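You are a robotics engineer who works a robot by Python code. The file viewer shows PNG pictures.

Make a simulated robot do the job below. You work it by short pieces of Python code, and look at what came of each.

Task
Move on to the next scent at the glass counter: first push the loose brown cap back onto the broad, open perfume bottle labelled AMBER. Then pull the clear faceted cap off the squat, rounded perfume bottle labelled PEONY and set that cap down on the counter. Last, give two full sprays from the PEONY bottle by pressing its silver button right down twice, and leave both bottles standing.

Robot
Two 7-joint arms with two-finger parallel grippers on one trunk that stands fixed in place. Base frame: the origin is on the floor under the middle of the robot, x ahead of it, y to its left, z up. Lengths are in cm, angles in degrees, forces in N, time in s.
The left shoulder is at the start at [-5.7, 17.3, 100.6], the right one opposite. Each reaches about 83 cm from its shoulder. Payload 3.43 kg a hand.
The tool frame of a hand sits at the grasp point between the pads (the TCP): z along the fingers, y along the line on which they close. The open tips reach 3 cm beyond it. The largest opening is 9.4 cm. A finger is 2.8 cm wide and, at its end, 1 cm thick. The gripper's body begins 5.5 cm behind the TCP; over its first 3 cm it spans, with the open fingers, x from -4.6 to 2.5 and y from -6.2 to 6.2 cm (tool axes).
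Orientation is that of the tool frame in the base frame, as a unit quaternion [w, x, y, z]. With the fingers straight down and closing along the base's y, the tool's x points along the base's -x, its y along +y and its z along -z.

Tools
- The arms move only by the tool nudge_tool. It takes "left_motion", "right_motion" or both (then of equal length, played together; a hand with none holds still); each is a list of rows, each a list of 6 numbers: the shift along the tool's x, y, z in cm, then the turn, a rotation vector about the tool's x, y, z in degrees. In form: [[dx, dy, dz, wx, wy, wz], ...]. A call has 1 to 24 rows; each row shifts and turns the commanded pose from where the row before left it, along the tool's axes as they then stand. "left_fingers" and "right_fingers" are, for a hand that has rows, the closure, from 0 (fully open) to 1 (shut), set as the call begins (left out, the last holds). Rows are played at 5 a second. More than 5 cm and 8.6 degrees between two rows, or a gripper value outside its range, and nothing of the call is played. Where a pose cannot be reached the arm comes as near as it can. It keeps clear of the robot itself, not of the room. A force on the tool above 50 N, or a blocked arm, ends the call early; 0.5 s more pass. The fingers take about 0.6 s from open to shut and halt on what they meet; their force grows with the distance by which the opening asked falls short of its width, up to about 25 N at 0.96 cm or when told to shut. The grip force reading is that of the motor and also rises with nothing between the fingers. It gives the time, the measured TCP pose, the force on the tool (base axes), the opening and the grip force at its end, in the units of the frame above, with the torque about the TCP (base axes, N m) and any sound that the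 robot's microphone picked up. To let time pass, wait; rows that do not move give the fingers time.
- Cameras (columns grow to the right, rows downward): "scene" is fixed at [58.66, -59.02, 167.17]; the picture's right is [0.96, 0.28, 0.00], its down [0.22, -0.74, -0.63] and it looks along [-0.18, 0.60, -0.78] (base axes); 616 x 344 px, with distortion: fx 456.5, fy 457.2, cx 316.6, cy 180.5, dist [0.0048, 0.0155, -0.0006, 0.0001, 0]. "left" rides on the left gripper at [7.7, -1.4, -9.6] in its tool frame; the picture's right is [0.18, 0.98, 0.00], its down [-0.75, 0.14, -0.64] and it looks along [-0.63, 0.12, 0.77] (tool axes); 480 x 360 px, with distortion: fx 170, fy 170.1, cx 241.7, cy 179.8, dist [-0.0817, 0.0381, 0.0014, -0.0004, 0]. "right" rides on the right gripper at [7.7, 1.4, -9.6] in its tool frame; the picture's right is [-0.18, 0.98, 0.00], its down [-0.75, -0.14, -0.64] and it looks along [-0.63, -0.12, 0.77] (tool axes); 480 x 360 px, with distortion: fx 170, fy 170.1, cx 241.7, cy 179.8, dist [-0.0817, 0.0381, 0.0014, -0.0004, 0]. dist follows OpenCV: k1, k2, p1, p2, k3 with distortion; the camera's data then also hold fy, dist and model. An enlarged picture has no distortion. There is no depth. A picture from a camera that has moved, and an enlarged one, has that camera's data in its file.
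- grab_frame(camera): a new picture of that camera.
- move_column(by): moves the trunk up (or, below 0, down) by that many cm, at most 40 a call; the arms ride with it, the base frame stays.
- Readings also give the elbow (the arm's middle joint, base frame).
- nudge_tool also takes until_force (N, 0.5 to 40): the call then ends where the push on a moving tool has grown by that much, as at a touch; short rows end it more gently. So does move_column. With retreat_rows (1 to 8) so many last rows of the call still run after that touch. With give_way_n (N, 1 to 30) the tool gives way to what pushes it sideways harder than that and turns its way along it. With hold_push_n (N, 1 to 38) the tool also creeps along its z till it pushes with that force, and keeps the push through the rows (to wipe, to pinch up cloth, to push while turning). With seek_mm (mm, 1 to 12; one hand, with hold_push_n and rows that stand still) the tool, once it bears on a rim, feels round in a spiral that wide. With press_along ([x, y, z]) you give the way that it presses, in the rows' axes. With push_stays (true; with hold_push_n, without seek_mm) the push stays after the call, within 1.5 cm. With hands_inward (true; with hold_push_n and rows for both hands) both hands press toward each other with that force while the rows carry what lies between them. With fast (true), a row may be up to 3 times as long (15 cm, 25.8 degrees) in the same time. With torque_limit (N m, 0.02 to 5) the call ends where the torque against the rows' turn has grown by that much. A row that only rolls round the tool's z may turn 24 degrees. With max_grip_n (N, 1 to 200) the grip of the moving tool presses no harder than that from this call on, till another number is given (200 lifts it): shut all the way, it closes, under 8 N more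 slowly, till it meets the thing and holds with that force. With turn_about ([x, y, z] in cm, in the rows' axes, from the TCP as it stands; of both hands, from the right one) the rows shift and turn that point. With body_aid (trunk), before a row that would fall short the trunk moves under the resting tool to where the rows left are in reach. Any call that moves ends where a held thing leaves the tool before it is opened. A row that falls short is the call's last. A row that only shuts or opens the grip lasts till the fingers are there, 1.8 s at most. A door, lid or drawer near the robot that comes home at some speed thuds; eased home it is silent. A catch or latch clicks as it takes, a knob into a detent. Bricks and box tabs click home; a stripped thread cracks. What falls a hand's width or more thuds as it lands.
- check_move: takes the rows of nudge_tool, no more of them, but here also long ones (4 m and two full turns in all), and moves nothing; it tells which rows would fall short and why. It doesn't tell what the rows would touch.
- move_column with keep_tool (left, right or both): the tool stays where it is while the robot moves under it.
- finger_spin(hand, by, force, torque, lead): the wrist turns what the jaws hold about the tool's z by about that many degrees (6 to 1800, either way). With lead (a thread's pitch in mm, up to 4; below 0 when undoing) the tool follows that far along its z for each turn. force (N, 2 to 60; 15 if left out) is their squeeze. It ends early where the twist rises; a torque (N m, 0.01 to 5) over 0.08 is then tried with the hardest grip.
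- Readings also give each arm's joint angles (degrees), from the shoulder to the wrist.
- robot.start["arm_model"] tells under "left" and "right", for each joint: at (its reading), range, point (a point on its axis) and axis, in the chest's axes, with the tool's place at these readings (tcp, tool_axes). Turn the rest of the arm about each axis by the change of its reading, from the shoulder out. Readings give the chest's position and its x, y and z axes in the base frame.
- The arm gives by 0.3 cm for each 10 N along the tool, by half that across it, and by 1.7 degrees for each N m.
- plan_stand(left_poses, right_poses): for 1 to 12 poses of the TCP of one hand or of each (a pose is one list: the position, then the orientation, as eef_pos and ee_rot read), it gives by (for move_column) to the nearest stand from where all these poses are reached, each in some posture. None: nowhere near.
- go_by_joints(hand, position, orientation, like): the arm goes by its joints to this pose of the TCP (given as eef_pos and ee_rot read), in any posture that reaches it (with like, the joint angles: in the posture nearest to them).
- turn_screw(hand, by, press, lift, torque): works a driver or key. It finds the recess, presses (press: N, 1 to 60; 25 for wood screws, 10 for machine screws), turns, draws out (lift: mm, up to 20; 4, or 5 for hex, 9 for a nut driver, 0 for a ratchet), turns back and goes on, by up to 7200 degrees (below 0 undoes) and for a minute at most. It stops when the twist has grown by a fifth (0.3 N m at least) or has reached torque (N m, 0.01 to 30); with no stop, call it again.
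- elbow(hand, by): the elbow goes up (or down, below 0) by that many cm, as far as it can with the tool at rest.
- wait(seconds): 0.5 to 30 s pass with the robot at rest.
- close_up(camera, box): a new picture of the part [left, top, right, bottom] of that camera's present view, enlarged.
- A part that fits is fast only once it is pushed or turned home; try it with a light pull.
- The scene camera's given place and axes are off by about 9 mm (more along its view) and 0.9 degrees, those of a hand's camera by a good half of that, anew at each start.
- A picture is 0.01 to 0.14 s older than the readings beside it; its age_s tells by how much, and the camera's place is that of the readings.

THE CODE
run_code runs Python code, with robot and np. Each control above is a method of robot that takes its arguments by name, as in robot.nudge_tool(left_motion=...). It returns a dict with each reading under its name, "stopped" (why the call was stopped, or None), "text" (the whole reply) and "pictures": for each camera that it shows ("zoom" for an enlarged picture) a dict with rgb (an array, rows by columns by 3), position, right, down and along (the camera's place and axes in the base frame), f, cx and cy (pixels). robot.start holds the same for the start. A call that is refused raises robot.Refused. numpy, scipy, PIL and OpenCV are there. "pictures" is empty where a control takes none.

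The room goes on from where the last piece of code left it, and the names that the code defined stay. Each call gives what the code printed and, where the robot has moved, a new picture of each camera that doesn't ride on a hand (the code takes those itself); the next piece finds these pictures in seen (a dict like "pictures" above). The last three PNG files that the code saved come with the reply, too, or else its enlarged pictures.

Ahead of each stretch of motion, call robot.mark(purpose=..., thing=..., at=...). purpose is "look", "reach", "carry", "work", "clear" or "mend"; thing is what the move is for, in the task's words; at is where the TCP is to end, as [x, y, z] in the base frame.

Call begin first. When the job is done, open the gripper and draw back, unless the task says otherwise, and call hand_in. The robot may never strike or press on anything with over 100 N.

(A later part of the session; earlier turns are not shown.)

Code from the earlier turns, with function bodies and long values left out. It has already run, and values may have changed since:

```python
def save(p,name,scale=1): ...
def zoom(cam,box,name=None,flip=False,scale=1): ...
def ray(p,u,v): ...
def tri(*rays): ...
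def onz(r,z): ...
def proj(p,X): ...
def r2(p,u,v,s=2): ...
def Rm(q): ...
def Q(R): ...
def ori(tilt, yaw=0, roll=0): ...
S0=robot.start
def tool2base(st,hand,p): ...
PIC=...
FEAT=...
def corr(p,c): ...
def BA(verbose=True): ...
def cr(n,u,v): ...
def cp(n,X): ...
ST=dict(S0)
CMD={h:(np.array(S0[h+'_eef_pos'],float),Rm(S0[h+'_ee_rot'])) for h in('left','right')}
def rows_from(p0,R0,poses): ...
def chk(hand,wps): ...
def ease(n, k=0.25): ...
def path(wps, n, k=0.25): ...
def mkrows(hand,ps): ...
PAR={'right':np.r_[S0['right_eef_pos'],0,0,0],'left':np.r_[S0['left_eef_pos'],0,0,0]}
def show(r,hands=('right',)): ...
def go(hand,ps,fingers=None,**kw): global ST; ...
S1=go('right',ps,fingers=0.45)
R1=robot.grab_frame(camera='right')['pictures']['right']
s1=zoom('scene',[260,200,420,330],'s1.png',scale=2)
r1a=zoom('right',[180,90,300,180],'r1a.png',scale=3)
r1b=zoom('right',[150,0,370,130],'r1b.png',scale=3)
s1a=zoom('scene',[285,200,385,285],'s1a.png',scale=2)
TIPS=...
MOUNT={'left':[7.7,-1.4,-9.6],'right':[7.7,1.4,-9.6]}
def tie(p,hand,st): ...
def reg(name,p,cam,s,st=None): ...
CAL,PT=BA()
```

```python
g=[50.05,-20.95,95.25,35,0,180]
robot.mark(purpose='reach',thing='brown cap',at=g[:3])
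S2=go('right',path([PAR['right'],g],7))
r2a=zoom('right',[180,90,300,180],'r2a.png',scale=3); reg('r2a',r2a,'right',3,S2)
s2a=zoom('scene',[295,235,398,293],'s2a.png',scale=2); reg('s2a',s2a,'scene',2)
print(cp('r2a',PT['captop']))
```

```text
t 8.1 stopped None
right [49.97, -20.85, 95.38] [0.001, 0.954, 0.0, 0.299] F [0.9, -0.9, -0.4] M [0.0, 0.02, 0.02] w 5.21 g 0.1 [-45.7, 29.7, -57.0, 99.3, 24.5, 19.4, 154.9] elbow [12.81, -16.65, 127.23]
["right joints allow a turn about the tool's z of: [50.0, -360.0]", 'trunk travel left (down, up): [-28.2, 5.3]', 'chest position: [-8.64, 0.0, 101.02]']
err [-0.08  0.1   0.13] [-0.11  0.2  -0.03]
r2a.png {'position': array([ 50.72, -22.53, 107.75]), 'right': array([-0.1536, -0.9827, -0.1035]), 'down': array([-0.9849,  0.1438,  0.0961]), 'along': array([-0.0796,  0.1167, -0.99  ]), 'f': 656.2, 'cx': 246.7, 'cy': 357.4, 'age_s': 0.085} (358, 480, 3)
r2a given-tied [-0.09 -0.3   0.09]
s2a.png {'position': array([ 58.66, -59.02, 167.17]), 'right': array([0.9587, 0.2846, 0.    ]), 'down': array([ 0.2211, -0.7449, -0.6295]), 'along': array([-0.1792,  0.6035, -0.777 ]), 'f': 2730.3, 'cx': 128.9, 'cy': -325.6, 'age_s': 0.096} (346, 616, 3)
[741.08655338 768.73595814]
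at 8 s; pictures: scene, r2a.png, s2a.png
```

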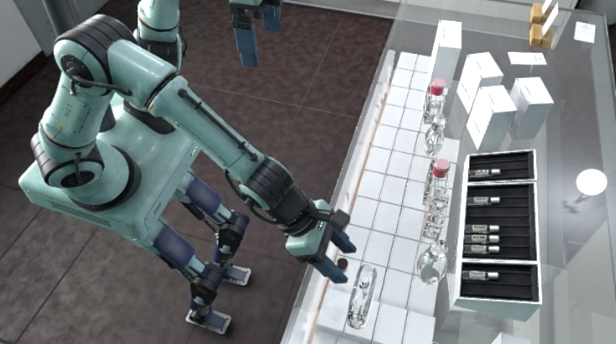

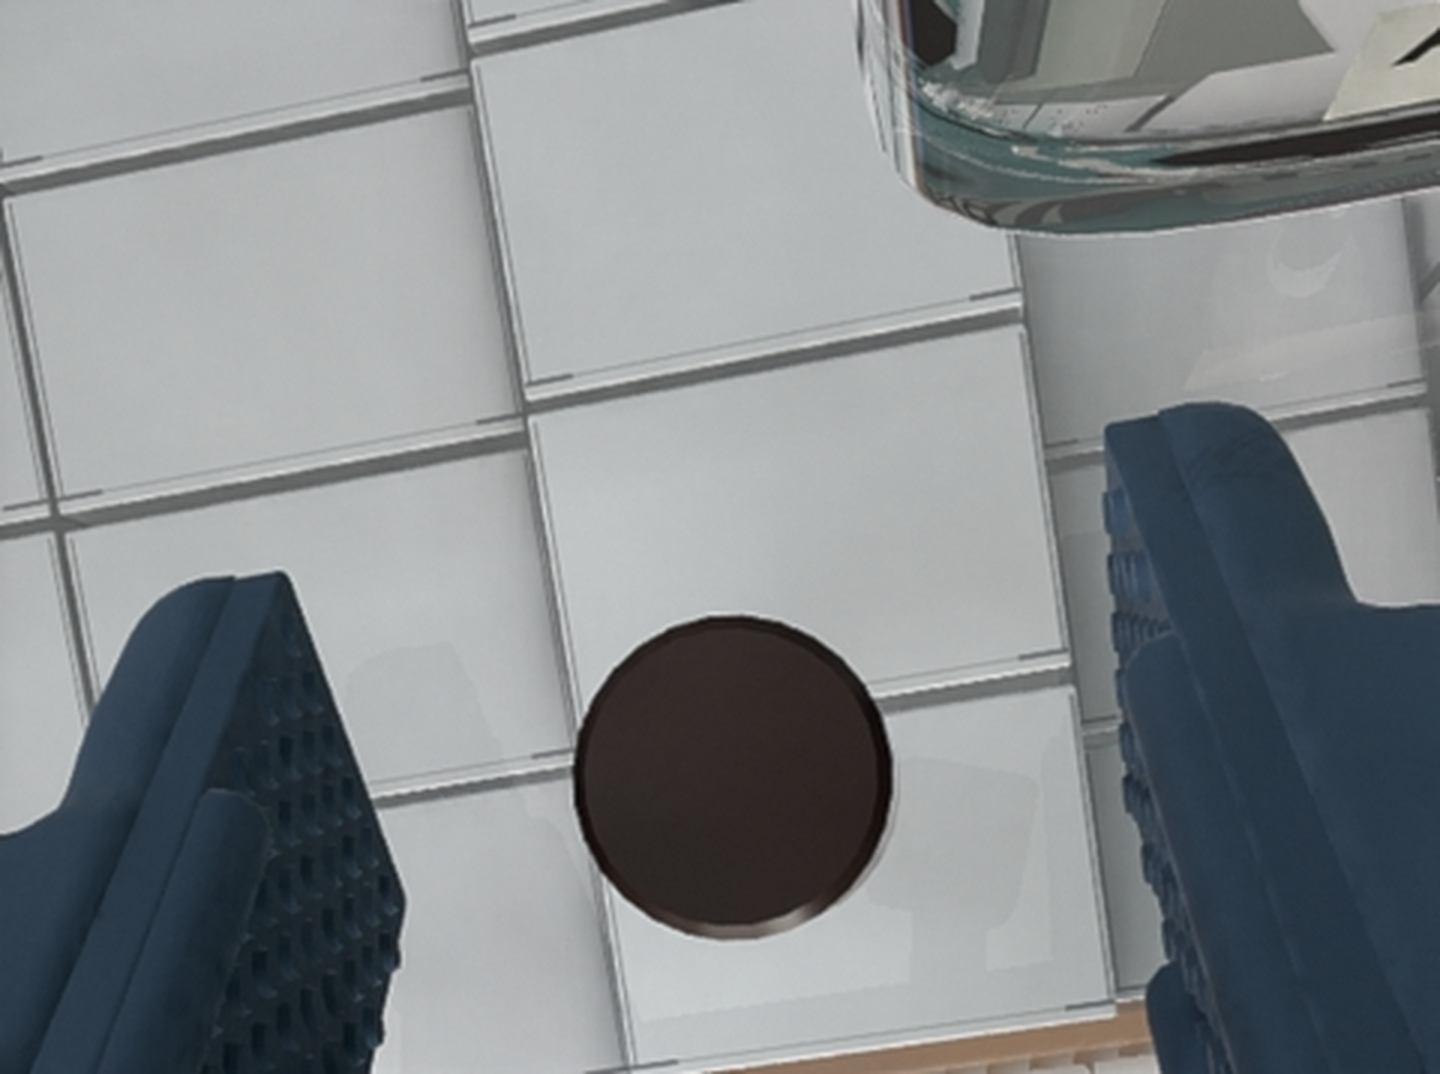

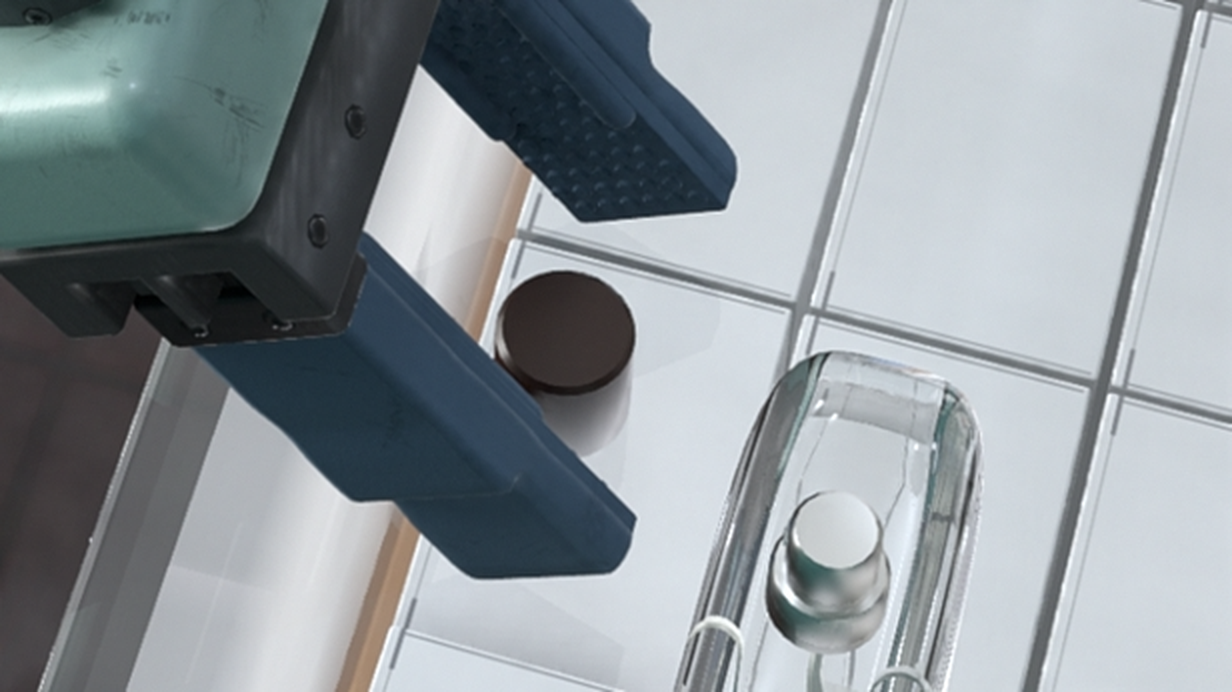

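```python
S3=go('right',[PAR['right']],fingers=1.0)
r3a=zoom('right',[180,90,300,180],'r3a.png',scale=3); reg('r3a',r3a,'right',3,S3)
s3a=zoom('scene',[295,235,398,293],'s3a.png',scale=2); reg('s3a',s3a,'scene',2)
```

```text
t 8.7 stopped None
right [50.0, -20.86, 95.39] [0.001, 0.954, -0.001, 0.299] F [-0.1, 0.0, 0.5] M [0.01, 0.02, -0.01] w 2.02 g 24.6 [-45.6, 29.7, -56.9, 99.3, 24.4, 19.4, 155.0] elbow [12.78, -16.56, 127.37]
["right joints allow a turn about the tool's z of: [50.0, -360.0]", 'trunk travel left (down, up): [-28.2, 5.3]', 'chest position: [-8.62, 0.0, 101.02]']
err [-0.05  0.09  0.14] [-0.07  0.2  -0.14]
r3a.png {'position': array([ 50.75, -22.55, 107.76]), 'right': array([-0.1538, -0.9826, -0.1039]), 'down': array([-0.9849,  0.1441,  0.096 ]), 'along': array([-0.0794,  0.1172, -0.99  ]), 'f': 656.2, 'cx': 246.7, 'cy': 357.4, 'age_s': 0.086} (358, 480, 3)
r3a given-tied [-0.09 -0.3   0.09]
s3a.png {'position': array([ 58.66, -59.02, 167.17]), 'right': array([0.9587, 0.2846, 0.    ]), 'down': array([ 0.2211, -0.7449, -0.6295]), 'along': array([-0.1792,  0.6035, -0.777 ]), 'f': 2730.3, 'cx': 128.9, 'cy': -325.6, 'age_s': 0.097} (346, 616, 3)
at 9 s; pictures: scene, r3a.png, s3a.png
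```

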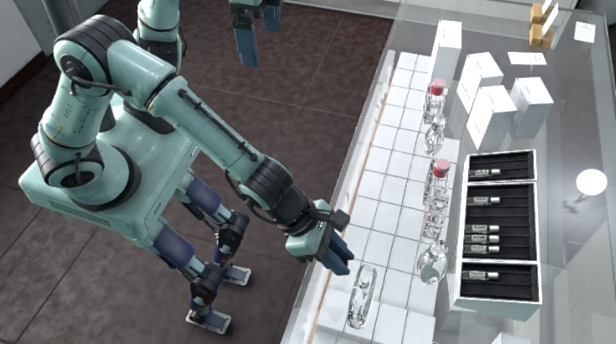

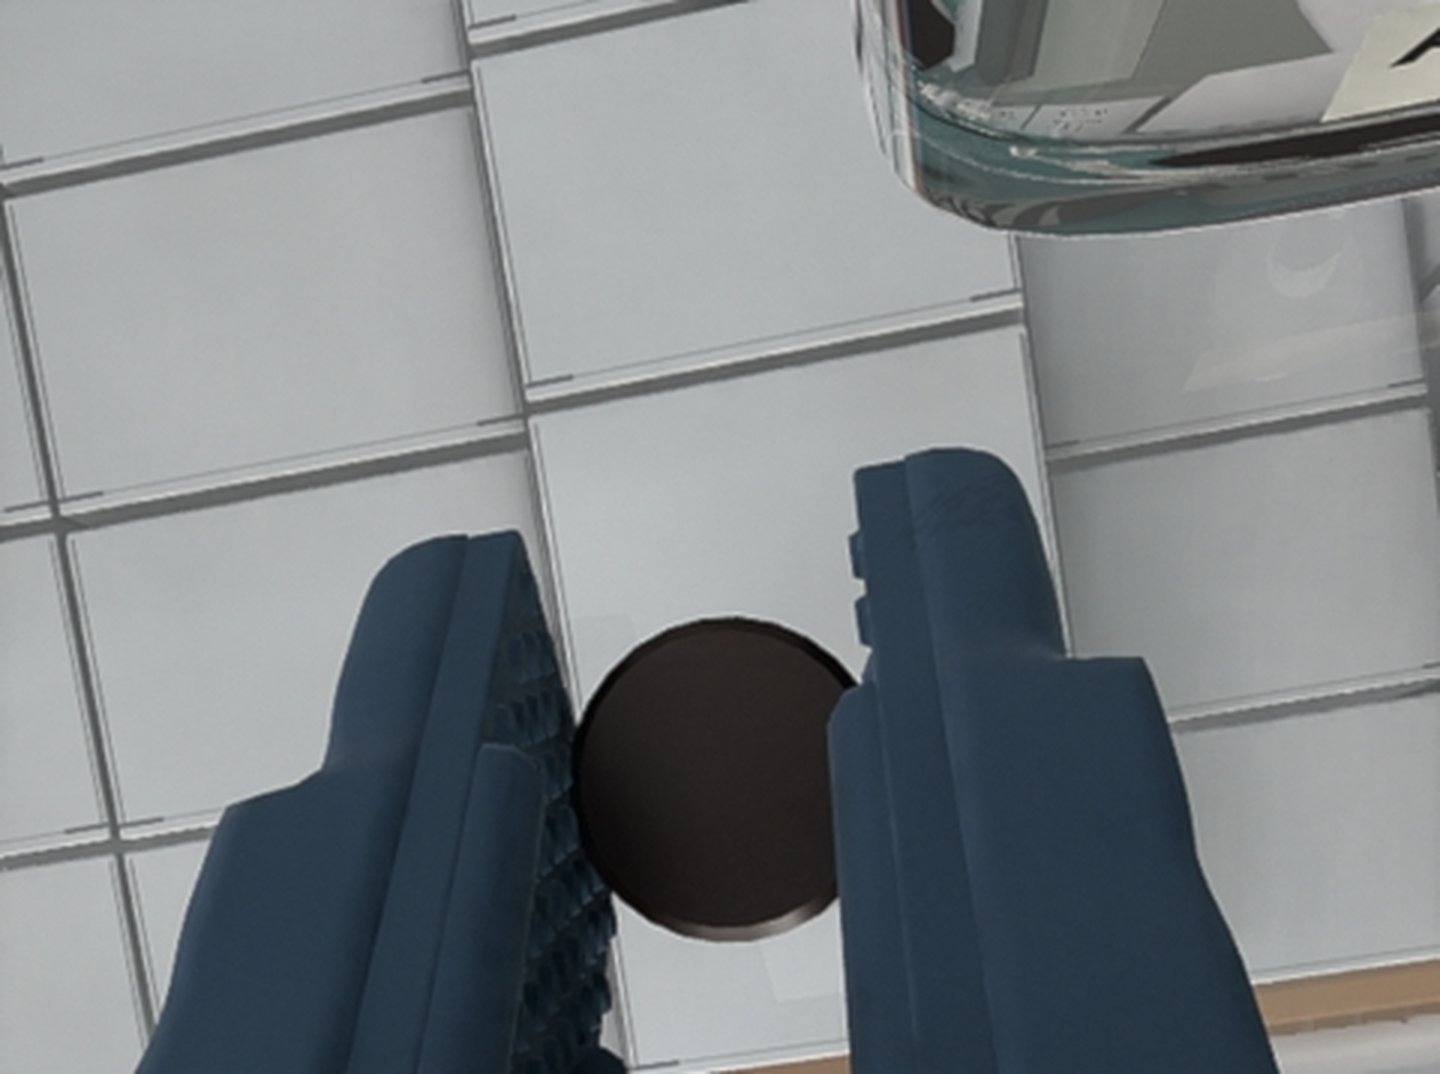

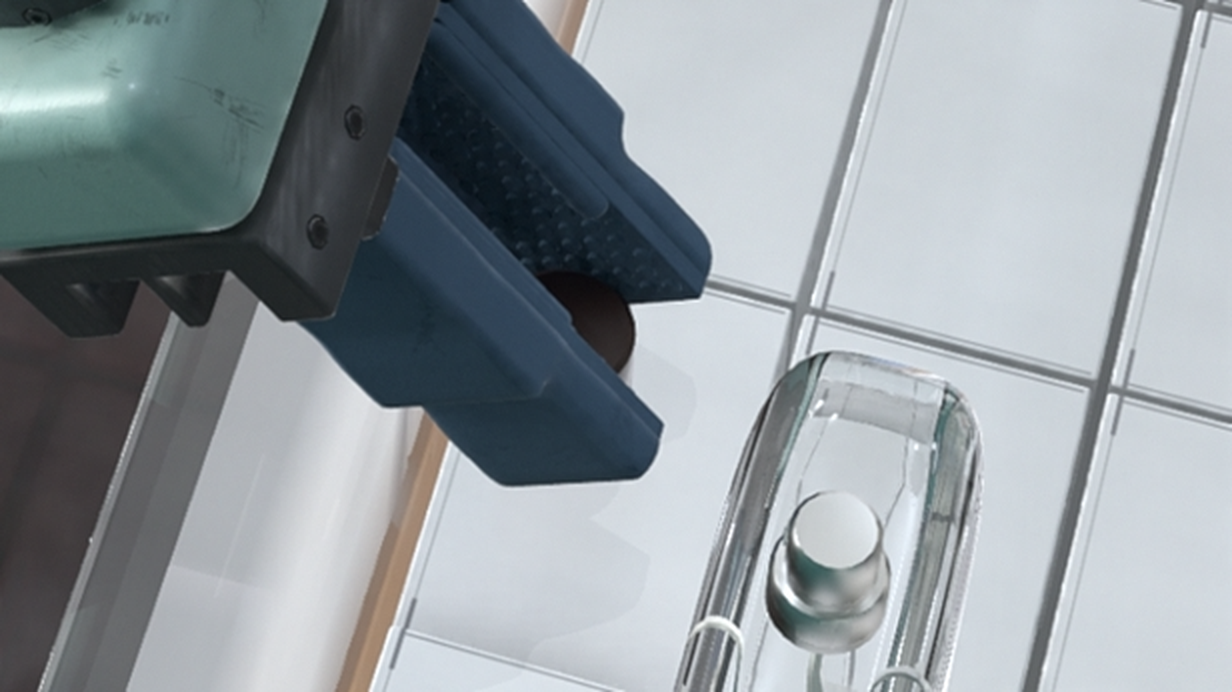

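```python
O=[35,0,180]
robot.mark(purpose='carry',thing='brown cap',at=[55.0,-26.97,104.5])
S4=go('right',path([PAR['right'],[50.05,-20.95,104]+O,[50.3,-26,106.8]+O,[53.0,-26.97,106.2]+O],12))
r4a=zoom('right',[180,90,300,180],'r4a.png',scale=3); reg('r4a',r4a,'right',3,S4)
s4a=zoom('scene',[305,245,408,303],'s4a.png',scale=2); reg('s4a',s4a,'scene',2)
l4=zoom('left',[65,170,145,230],'l4.png',scale=2)
print(cp('r4a',PT['ambbtn']))
```

```text
t 11.5 stopped None
right [52.89, -27.05, 106.39] [0.0, 0.953, -0.001, 0.302] F [-0.6, 0.0, 0.0] M [-0.01, -0.04, -0.01] w 2.02 g 25.1 [-42.2, 27.9, -63.0, 77.4, 22.7, 42.3, 154.6] elbow [12.87, -18.54, 127.21]
["right joints allow a turn about the tool's z of: [40.0, -360.0]", 'trunk travel left (down, up): [-28.2, 5.3]', 'chest position: [-8.61, 0.0, 101.02]']
err [-0.11 -0.08  0.19] [ 0.03 -0.17 -0.11]
r4a.png {'position': array([ 53.48, -28.54, 118.81]), 'right': array([-0.151 , -0.9829, -0.106 ]), 'down': array([-0.9858,  0.1416,  0.0906]), 'along': array([-0.074 ,  0.1182, -0.9902]), 'f': 656.2, 'cx': 246.7, 'cy': 357.4, 'age_s': 0.087} (358, 480, 3)
r4a given-tied [-0.17 -0.08  0.14]
s4a.png {'position': array([ 58.66, -59.02, 167.17]), 'right': array([0.9587, 0.2846, 0.    ]), 'down': array([ 0.2211, -0.7449, -0.6295]), 'along': array([-0.1792,  0.6035, -0.777 ]), 'f': 2730.3, 'cx': 69.4, 'cy': -385.1, 'age_s': 0.098} (346, 616, 3)
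l4.png {'position': array([ 22.02,  -0.  , 132.52]), 'right': array([-0.1839,  0.983 , -0.0018]), 'down': array([0.7526, 0.142 , 0.643 ]), 'along': array([ 0.6322,  0.1169, -0.7659]), 'f': 954.5, 'cx': 1036.1, 'cy': 62.5, 'age_s': 0.082} (358, 480, 3)
[717.80071492 535.63671453]
at 12 s; pictures: scene, r4a.png, s4a.png, l4.png
```

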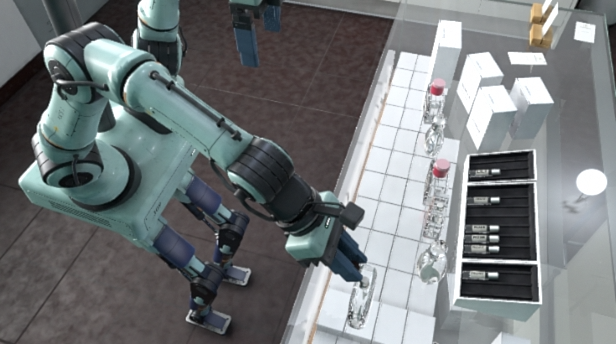

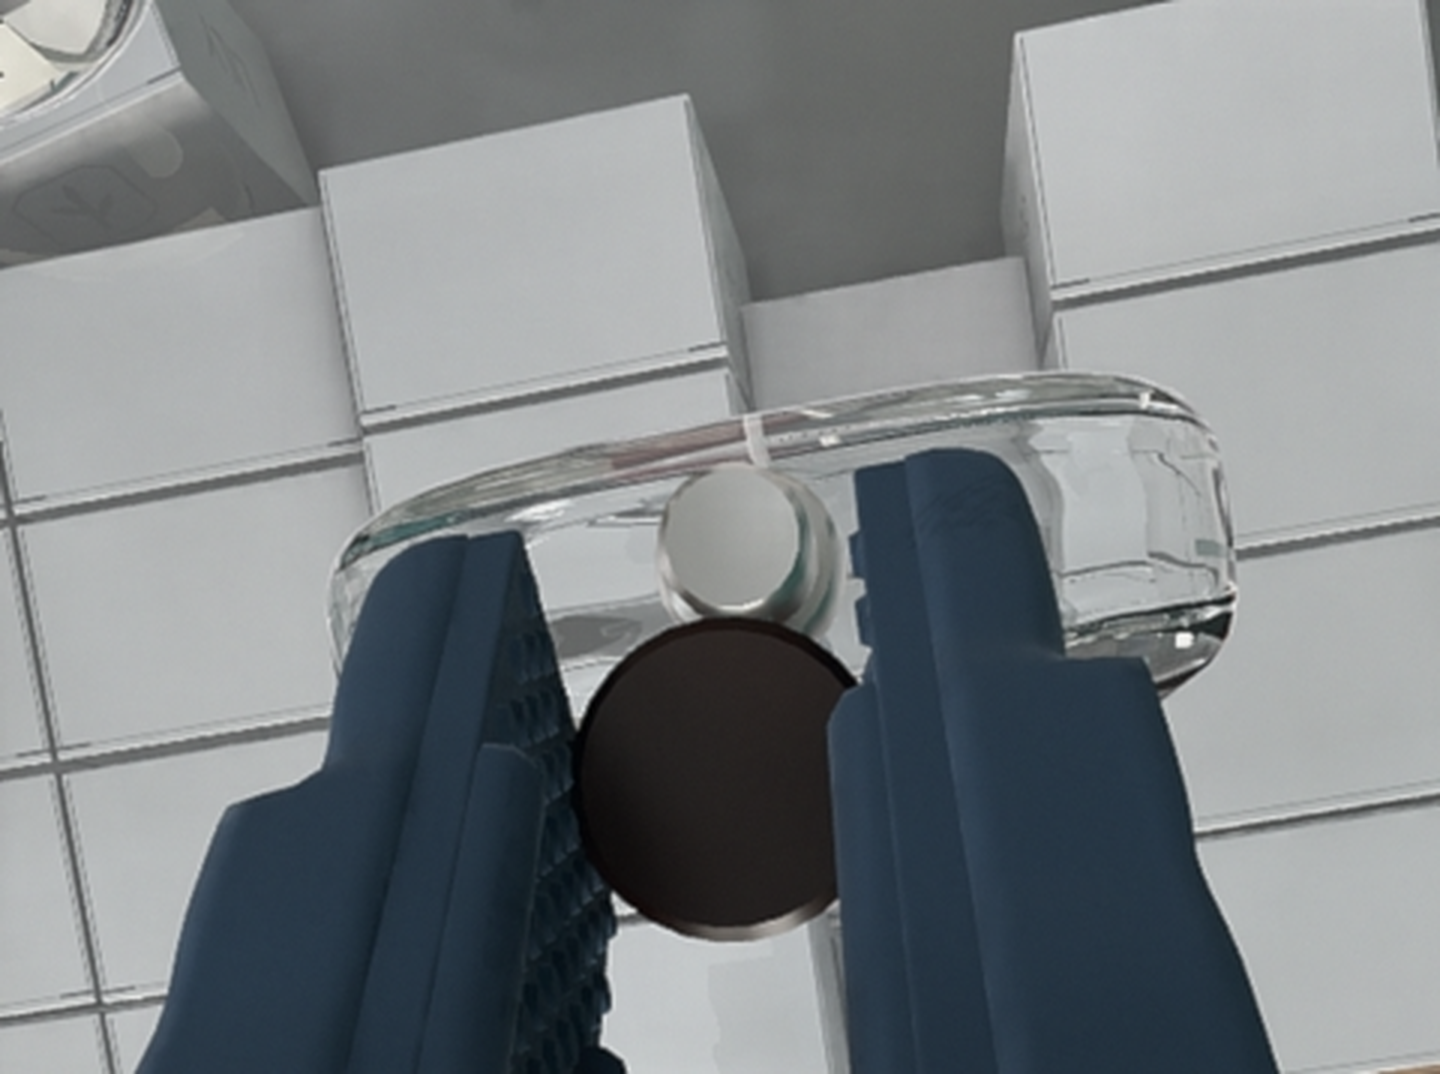

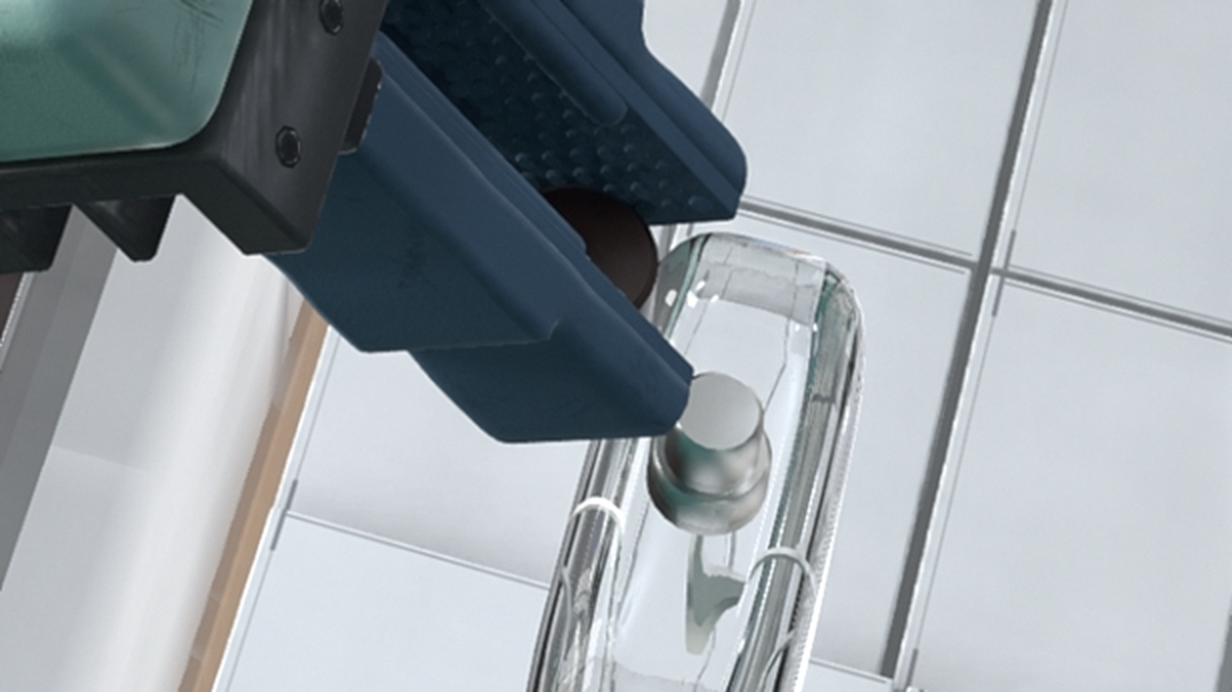

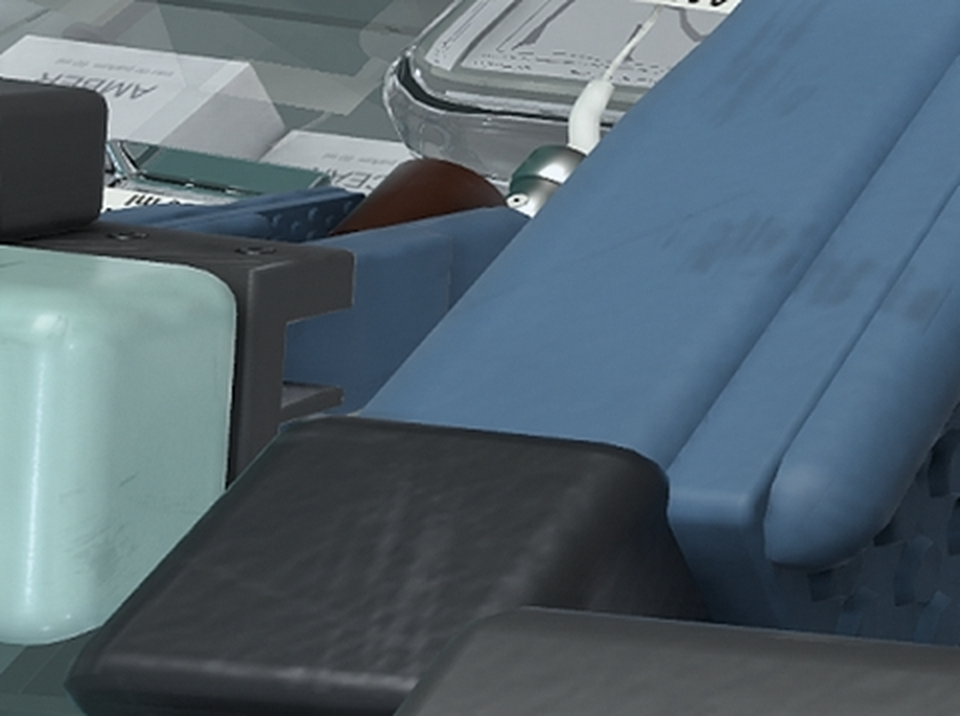

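```python
FEAT['ambbtn']+= [('r4a',731,537),('s2a',835,530)]
FEAT['captop']+=[('r2a',733,777)]
FEAT['cap4']=[('r4a',733,779),('s4a',577,260)]
FEAT['c1'].append(('r4a',319,171))
TIPS+=[('s4a',S4,'right',1,-1,734,218),('s4a',S4,'right',1,1,695,367),('s2a',S2,'right',1,-1,725,208),('s2a',S2,'right',-1,-1,579,221),('s2a',S2,'right',1,1,637,517),
('r4a',S4,'right',1,1,853,469),('r4a',S4,'right',1,-1,520,530)]
CAL,PT=BA()
b=onz(cr('r4a',731,537),PT['ambbtn'][2]); c=onz(cr('r4a',733,779),PT['cap4'][2]); print(b,c,b-c)
b=onz(cr('s4a',716,411),PT['ambbtn'][2]); c=onz(cr('s4a',577,260),PT['cap4'][2]); print(b,c,b-c)
# heights of the collar
for z in (102,101.5,101,100.8,100.5,100,99.8,99.5):
    print(z,cp('s2a',[*PT['ambbtn'][:2],z]).round(),cp('r1b',[*PT['ambbtn'][:2],z]).round())
```

```text
cost 31.16689672958247
scene [-0.1   0.68 -0.38 -0.43 -0.74  0.35] [0.2  0.21 0.09 0.15 0.13 0.11]
left [ 0.34 -0.26  0.39 -0.49  0.05  0.69] [0.04 0.12 0.14 0.12 0.1  0.15]
right [ 0.12  0.6   0.8  -0.78  0.05  0.29] [0.02 0.12 0.14 0.09 0.05 0.14]
tip [1.37 4.8  2.72] [0.01 0.02 0.16]
captop [ 50.87 -20.94  94.05] [0.09 0.03 0.2 ]
ambbtn [ 55.83 -27.01 101.96] [0.09 0.04 0.15]
c1 [ 70.97 -16.33  71.84] [0.18 0.1  0.33]
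c2 [ 47.12 -16.08  71.5 ] [0.15 0.09 0.35]
c3 [ 46.87 -24.81  71.89] [0.13 0.09 0.33]
c4 [52.76 -7.   71.17] [0.18 0.13 0.38]
c5 [46.9  -6.94 71.04] [0.17 0.13 0.39]
c6 [65.08  2.27 70.38] [0.23 0.16 0.39]
c7 [47.06 11.19 71.15] [0.18 0.19 0.44]
c8 [47.06 20.4  71.12] [0.19 0.28 0.5 ]
c9 [52.85 20.52 70.87] [0.21 0.28 0.5 ]
c10 [52.89 29.54 71.08] [0.22 0.35 0.55]
rosecap [ 64.53   0.37 101.55] [0.12 0.1  0.19]
vancap [ 60.73  23.38 101.69] [0.15 0.18 0.24]
lily1 [64.02 -5.78 94.84] [0.32 0.08 0.32]
lily2 [63.8  -9.74 95.06] [0.34 0.07 0.32]
amblab [ 53.98 -28.79  96.17] [0.14 0.08 0.25]
c11 [64.85 -7.11 71.16] [0.19 0.15 0.4 ]
c12 [58.74 -7.01 71.06] [0.17 0.15 0.41]
ambnoz [ 55.05 -26.9  101.75] [0.23 0.1  0.31]
peolab1 [ 64.3  -19.22  95.3 ] [0.43 0.08 0.46]
peolab2 [ 64.85 -15.32  95.1 ] [0.26 0.09 0.29]
cap4 [ 53.77 -27.1  105.13] [0.1  0.05 0.2 ]
[('r2a', 733, 777, array([ 7. , -4.3])), ('r4a', 731, 537, array([-7.2,  0.5])), ('sA', 283, 312, array([-4.4, -0.5])), ('r1a', 657, 902, array([-1.4, -7.8])), ('r1a', 157, 420, array([-0.1,  5.3])), ('rF', 1139, 209, array([ 0.7, -5.1])), ('rF', 218, 372, array([ 5.6, -1.5])), ('rF', 314, 572, array([ 6.4, -1.4])), ('r1a', 286, 571, array([-2.2,  4.2])), ('s4a', 734, 218, array([-1.1,  5.9])), ('s4a', 695, 367, array([-2.3, 10.4])), ('s2a', 725, 208, array([ 1.2, -4.6]))]
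[ 55.83 -27.07 101.96] [ 53.75 -27.11 105.13] [ 2.08  0.04 -3.17]
[ 55.81 -27.02 101.96] [ 53.81 -27.08 105.13] [ 2.    0.06 -3.17]
102 [837. 528.] [1087.  112.]
101.5 [834. 546.] [1069.  163.]
101 [831. 563.] [1052.  210.]
100.8 [830. 570.] [1045.  227.]
100.5 [829. 580.] [1036.  252.]
100 [826. 597.] [1022.  291.]
99.8 [825. 604.] [1017.  306.]
99.5 [824. 614.] [1010.  327.]
at 12 s; pictures: none, as the robot has not moved
```

```python
S5=go('right',path([PAR['right'],[54.6,-26.93,106.2]+O,[55.05,-26.92,105.7]+O],4))
r5a=zoom('right',[180,90,300,180],'r5a.png',scale=3); reg('r5a',r5a,'right',3,S5)
s5a=zoom('scene',[305,245,408,303],'s5a.png',scale=2); reg('s5a',s5a,'scene',2)
```

```text
t 12.7 stopped None
right [54.98, -26.97, 105.94] [0.0, 0.953, -0.001, 0.302] F [0.2, 0.3, -0.5] M [0.0, -0.04, 0.0] w 2.02 g 25.3 [-37.3, 31.5, -60.3, 72.0, 25.3, 44.1, 154.4] elbow [14.42, -18.28, 125.69]
["right joints allow a turn about the tool's z of: [30.0, -360.0]", 'trunk travel left (down, up): [-28.2, 5.3]', 'chest position: [-8.61, 0.0, 101.02]']
err [-0.07 -0.05  0.24] [ 0.03 -0.17 -0.11]
r5a.png {'position': array([ 55.46, -28.46, 118.29]), 'right': array([-0.1514, -0.9826, -0.1079]), 'down': array([-0.9857,  0.1418,  0.0907]), 'along': array([-0.0739,  0.1201, -0.99  ]), 'f': 656.2, 'cx': 246.7, 'cy': 357.4, 'age_s': 0.071} (358, 480, 3)
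r5a given-tied [-0.28 -0.08  0.07]
s5a.png {'position': array([ 58.66, -59.02, 167.17]), 'right': array([0.9587, 0.2846, 0.    ]), 'down': array([ 0.2211, -0.7449, -0.6295]), 'along': array([-0.1792,  0.6035, -0.777 ]), 'f': 2730.3, 'cx': 69.4, 'cy': -385.1, 'age_s': 0.082} (346, 616, 3)
at 13 s; pictures: scene, r5a.png, s5a.png
```

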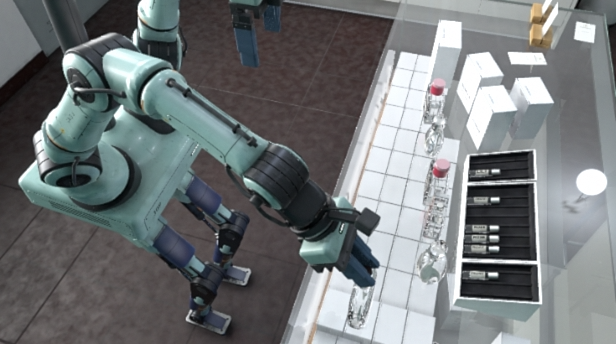

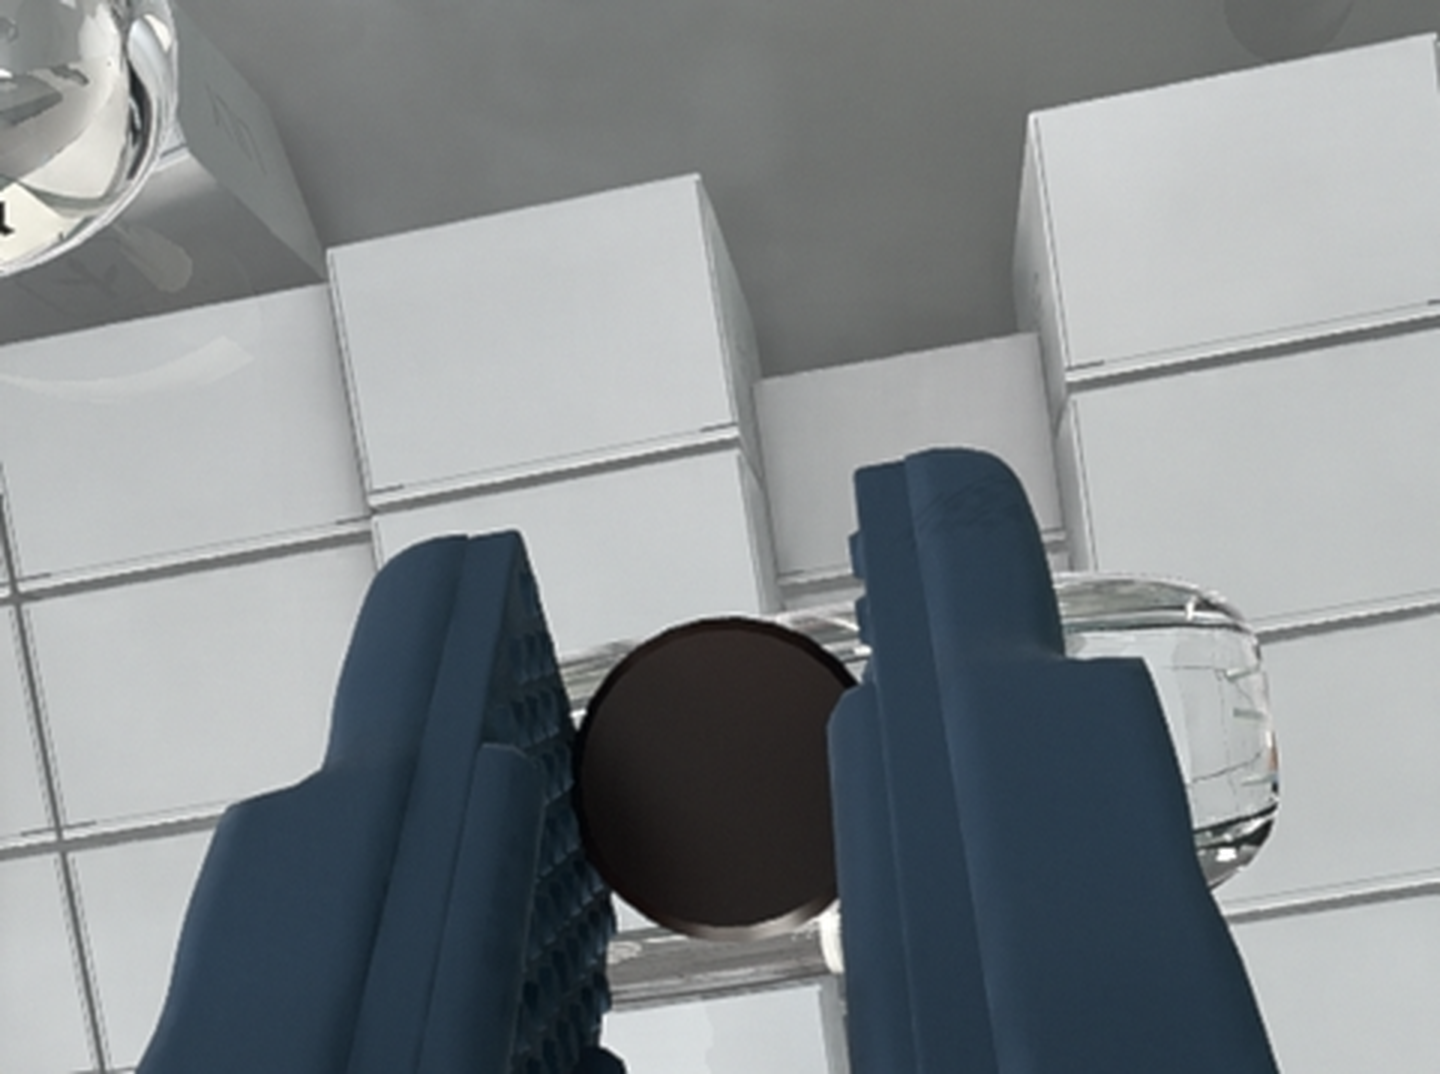

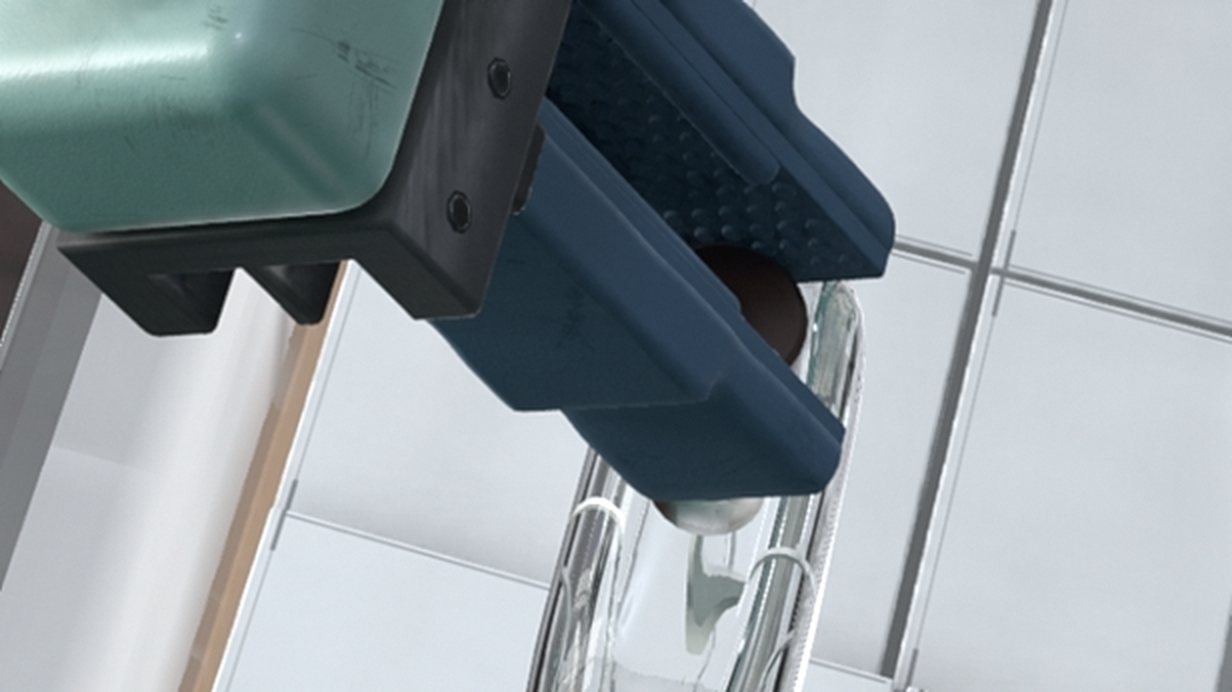

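```python
c=onz(cr('s5a',726,317),104.63); print(c, onz(cr('s4a',716,411),PT['ambbtn'][2]))
def rel(hand,ds,fingers=None,**kw):
    global ST
    R=CMD[hand][1]
    a={hand+'_motion':[[float(v) for v in R.T@np.array(d,float)]+[0,0,0] for d in ds]}
    if fingers is not None: a[hand+'_fingers']=fingers
    r=robot.nudge_tool(**a,**kw); ST=r; show(r,(hand,)); return r
if np.hypot(c[0]-55.81,c[1]+27.02)<0.12:
    robot.mark(purpose='work',thing='brown cap onto the AMBER bottle',at=[55.0,-26.95,103.4])
    S6=rel('right',[[0,0,-0.25]]*12,until_force=5)
    r6a=zoom('right',[180,90,300,180],'r6a.png',scale=3); reg('r6a',r6a,'right',3,S6)
    s6a=zoom('scene',[305,245,408,303],'s6a.png',scale=2); reg('s6a',s6a,'scene',2)
```

```text
[ 55.77 -27.07 104.63] [ 55.81 -27.02 101.96]
t 15.6 stopped stopped in row 12 (right hand): the force on the tool changed by as much as was asked; the commanded pose now lies on the row's line, as far along as the tool got
right [54.93, -27.09, 103.62] [0.001, 0.953, -0.001, 0.302] F [0.1, 0.2, 0.8] M [-0.01, -0.06, 0.02] w 2.02 g 25.0 [-36.2, 32.0, -58.8, 75.1, 26.6, 40.4, 152.5] elbow [14.97, -18.51, 125.68]
["right joints allow a turn about the tool's z of: [30.0, -360.0]", 'trunk travel left (down, up): [-28.3, 5.3]', 'chest position: [-8.61, 0.01, 101.01]', 'heard: snap', "stopped in row 12 (right hand): the force on the tool changed by as much as was asked; the commanded pose now lies on the row's line, as far along as the tool got"]
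r6a.png {'position': array([ 55.49, -28.5 , 115.9 ]), 'right': array([-0.1513, -0.9828, -0.1064]), 'down': array([-0.9858,  0.1421,  0.0888]), 'along': array([-0.0722,  0.1183, -0.9903]), 'f': 656.2, 'cx': 246.7, 'cy': 357.4, 'age_s': 0.089} (358, 480, 3)
r6a given-tied [-0.2  -0.02 -0.  ]
s6a.png {'position': array([ 58.66, -59.02, 167.17]), 'right': array([0.9587, 0.2846, 0.    ]), 'down': array([ 0.2211, -0.7449, -0.6295]), 'along': array([-0.1792,  0.6035, -0.777 ]), 'f': 2730.3, 'cx': 69.4, 'cy': -385.1, 'age_s': 0.1} (346, 616, 3)
at 16 s; pictures: scene, r6a.png, s6a.png
```

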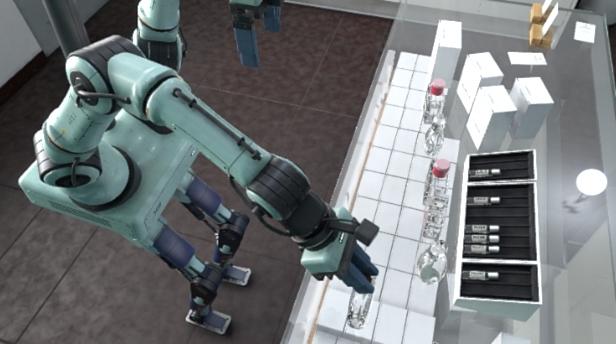

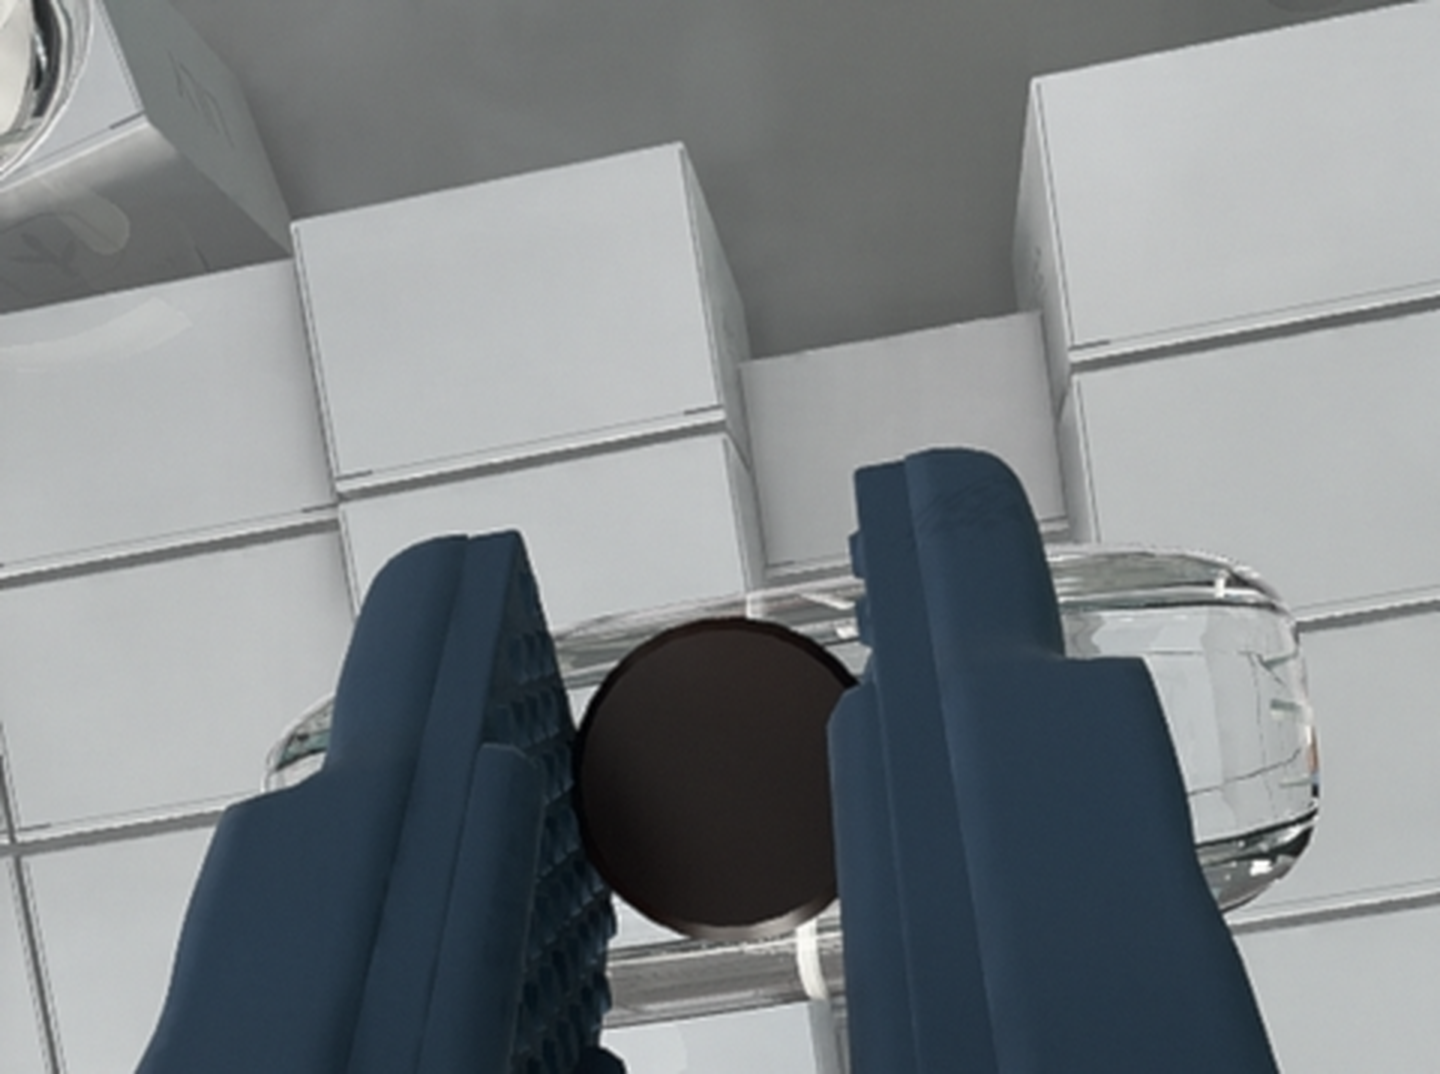

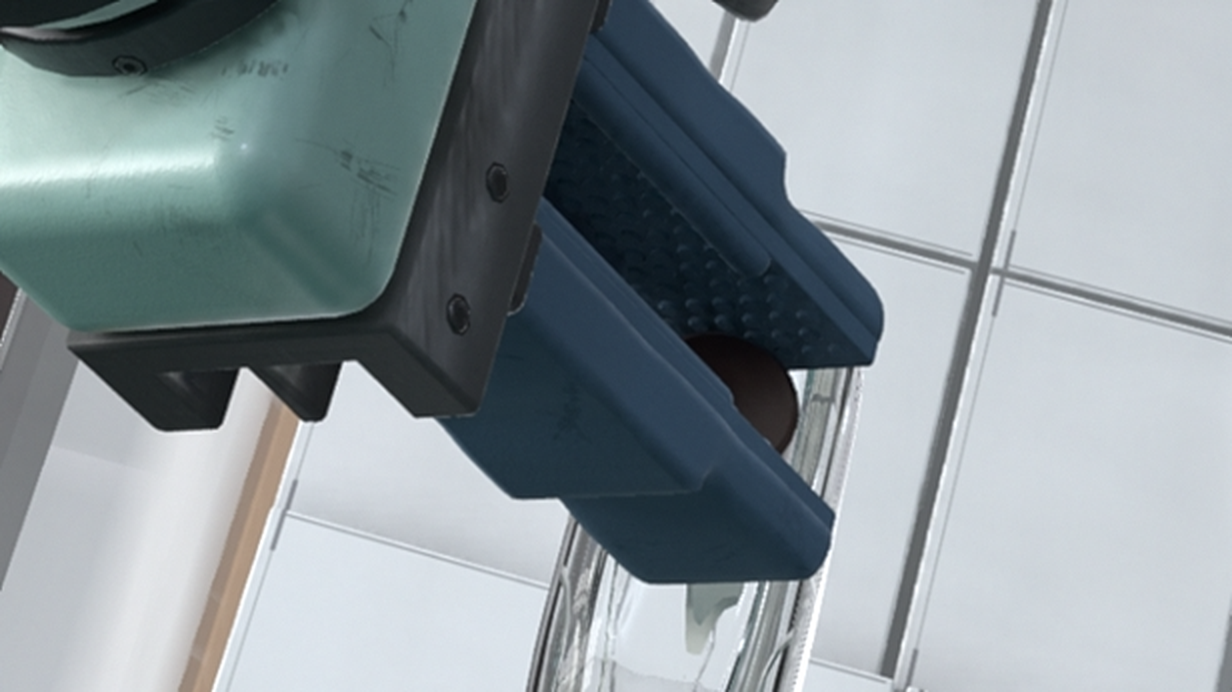

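```python
S7=rel('right',[[0,0,-0.1]]*3+[[0,0,0]]*3,until_force=14)
r7a=zoom('right',[180,90,300,180],'r7a.png',scale=3); reg('r7a',r7a,'right',3,S7)
s7a=zoom('scene',[305,245,408,303],'s7a.png',scale=2); reg('s7a',s7a,'scene',2)
```

```text
t 17.0 stopped None
right [54.9, -27.09, 103.62] [0.001, 0.953, 0.001, 0.304] F [-0.2, 0.1, 7.9] M [-0.07, 0.02, 0.05] w 2.02 g 25.2 [-36.1, 31.9, -58.7, 75.3, 26.7, 40.0, 152.3] elbow [14.97, -18.51, 125.68]
["right joints allow a turn about the tool's z of: [30.0, -360.0]", 'trunk travel left (down, up): [-28.3, 5.3]', 'chest position: [-8.66, 0.02, 101.01]']
r7a.png {'position': array([ 55.51, -28.53, 115.88]), 'right': array([-0.1488, -0.9832, -0.1054]), 'down': array([-0.9865,  0.1401,  0.085 ]), 'along': array([-0.0688,  0.1167, -0.9908]), 'f': 656.2, 'cx': 246.7, 'cy': 357.4, 'age_s': 0.089} (358, 480, 3)
r7a given-tied [-0.11 -0.07 -0.03]
s7a.png {'position': array([ 58.66, -59.02, 167.17]), 'right': array([0.9587, 0.2846, 0.    ]), 'down': array([ 0.2211, -0.7449, -0.6295]), 'along': array([-0.1792,  0.6035, -0.777 ]), 'f': 2730.3, 'cx': 69.4, 'cy': -385.1, 'age_s': 0.1} (346, 616, 3)
at 17 s; pictures: scene, r7a.png, s7a.png
```

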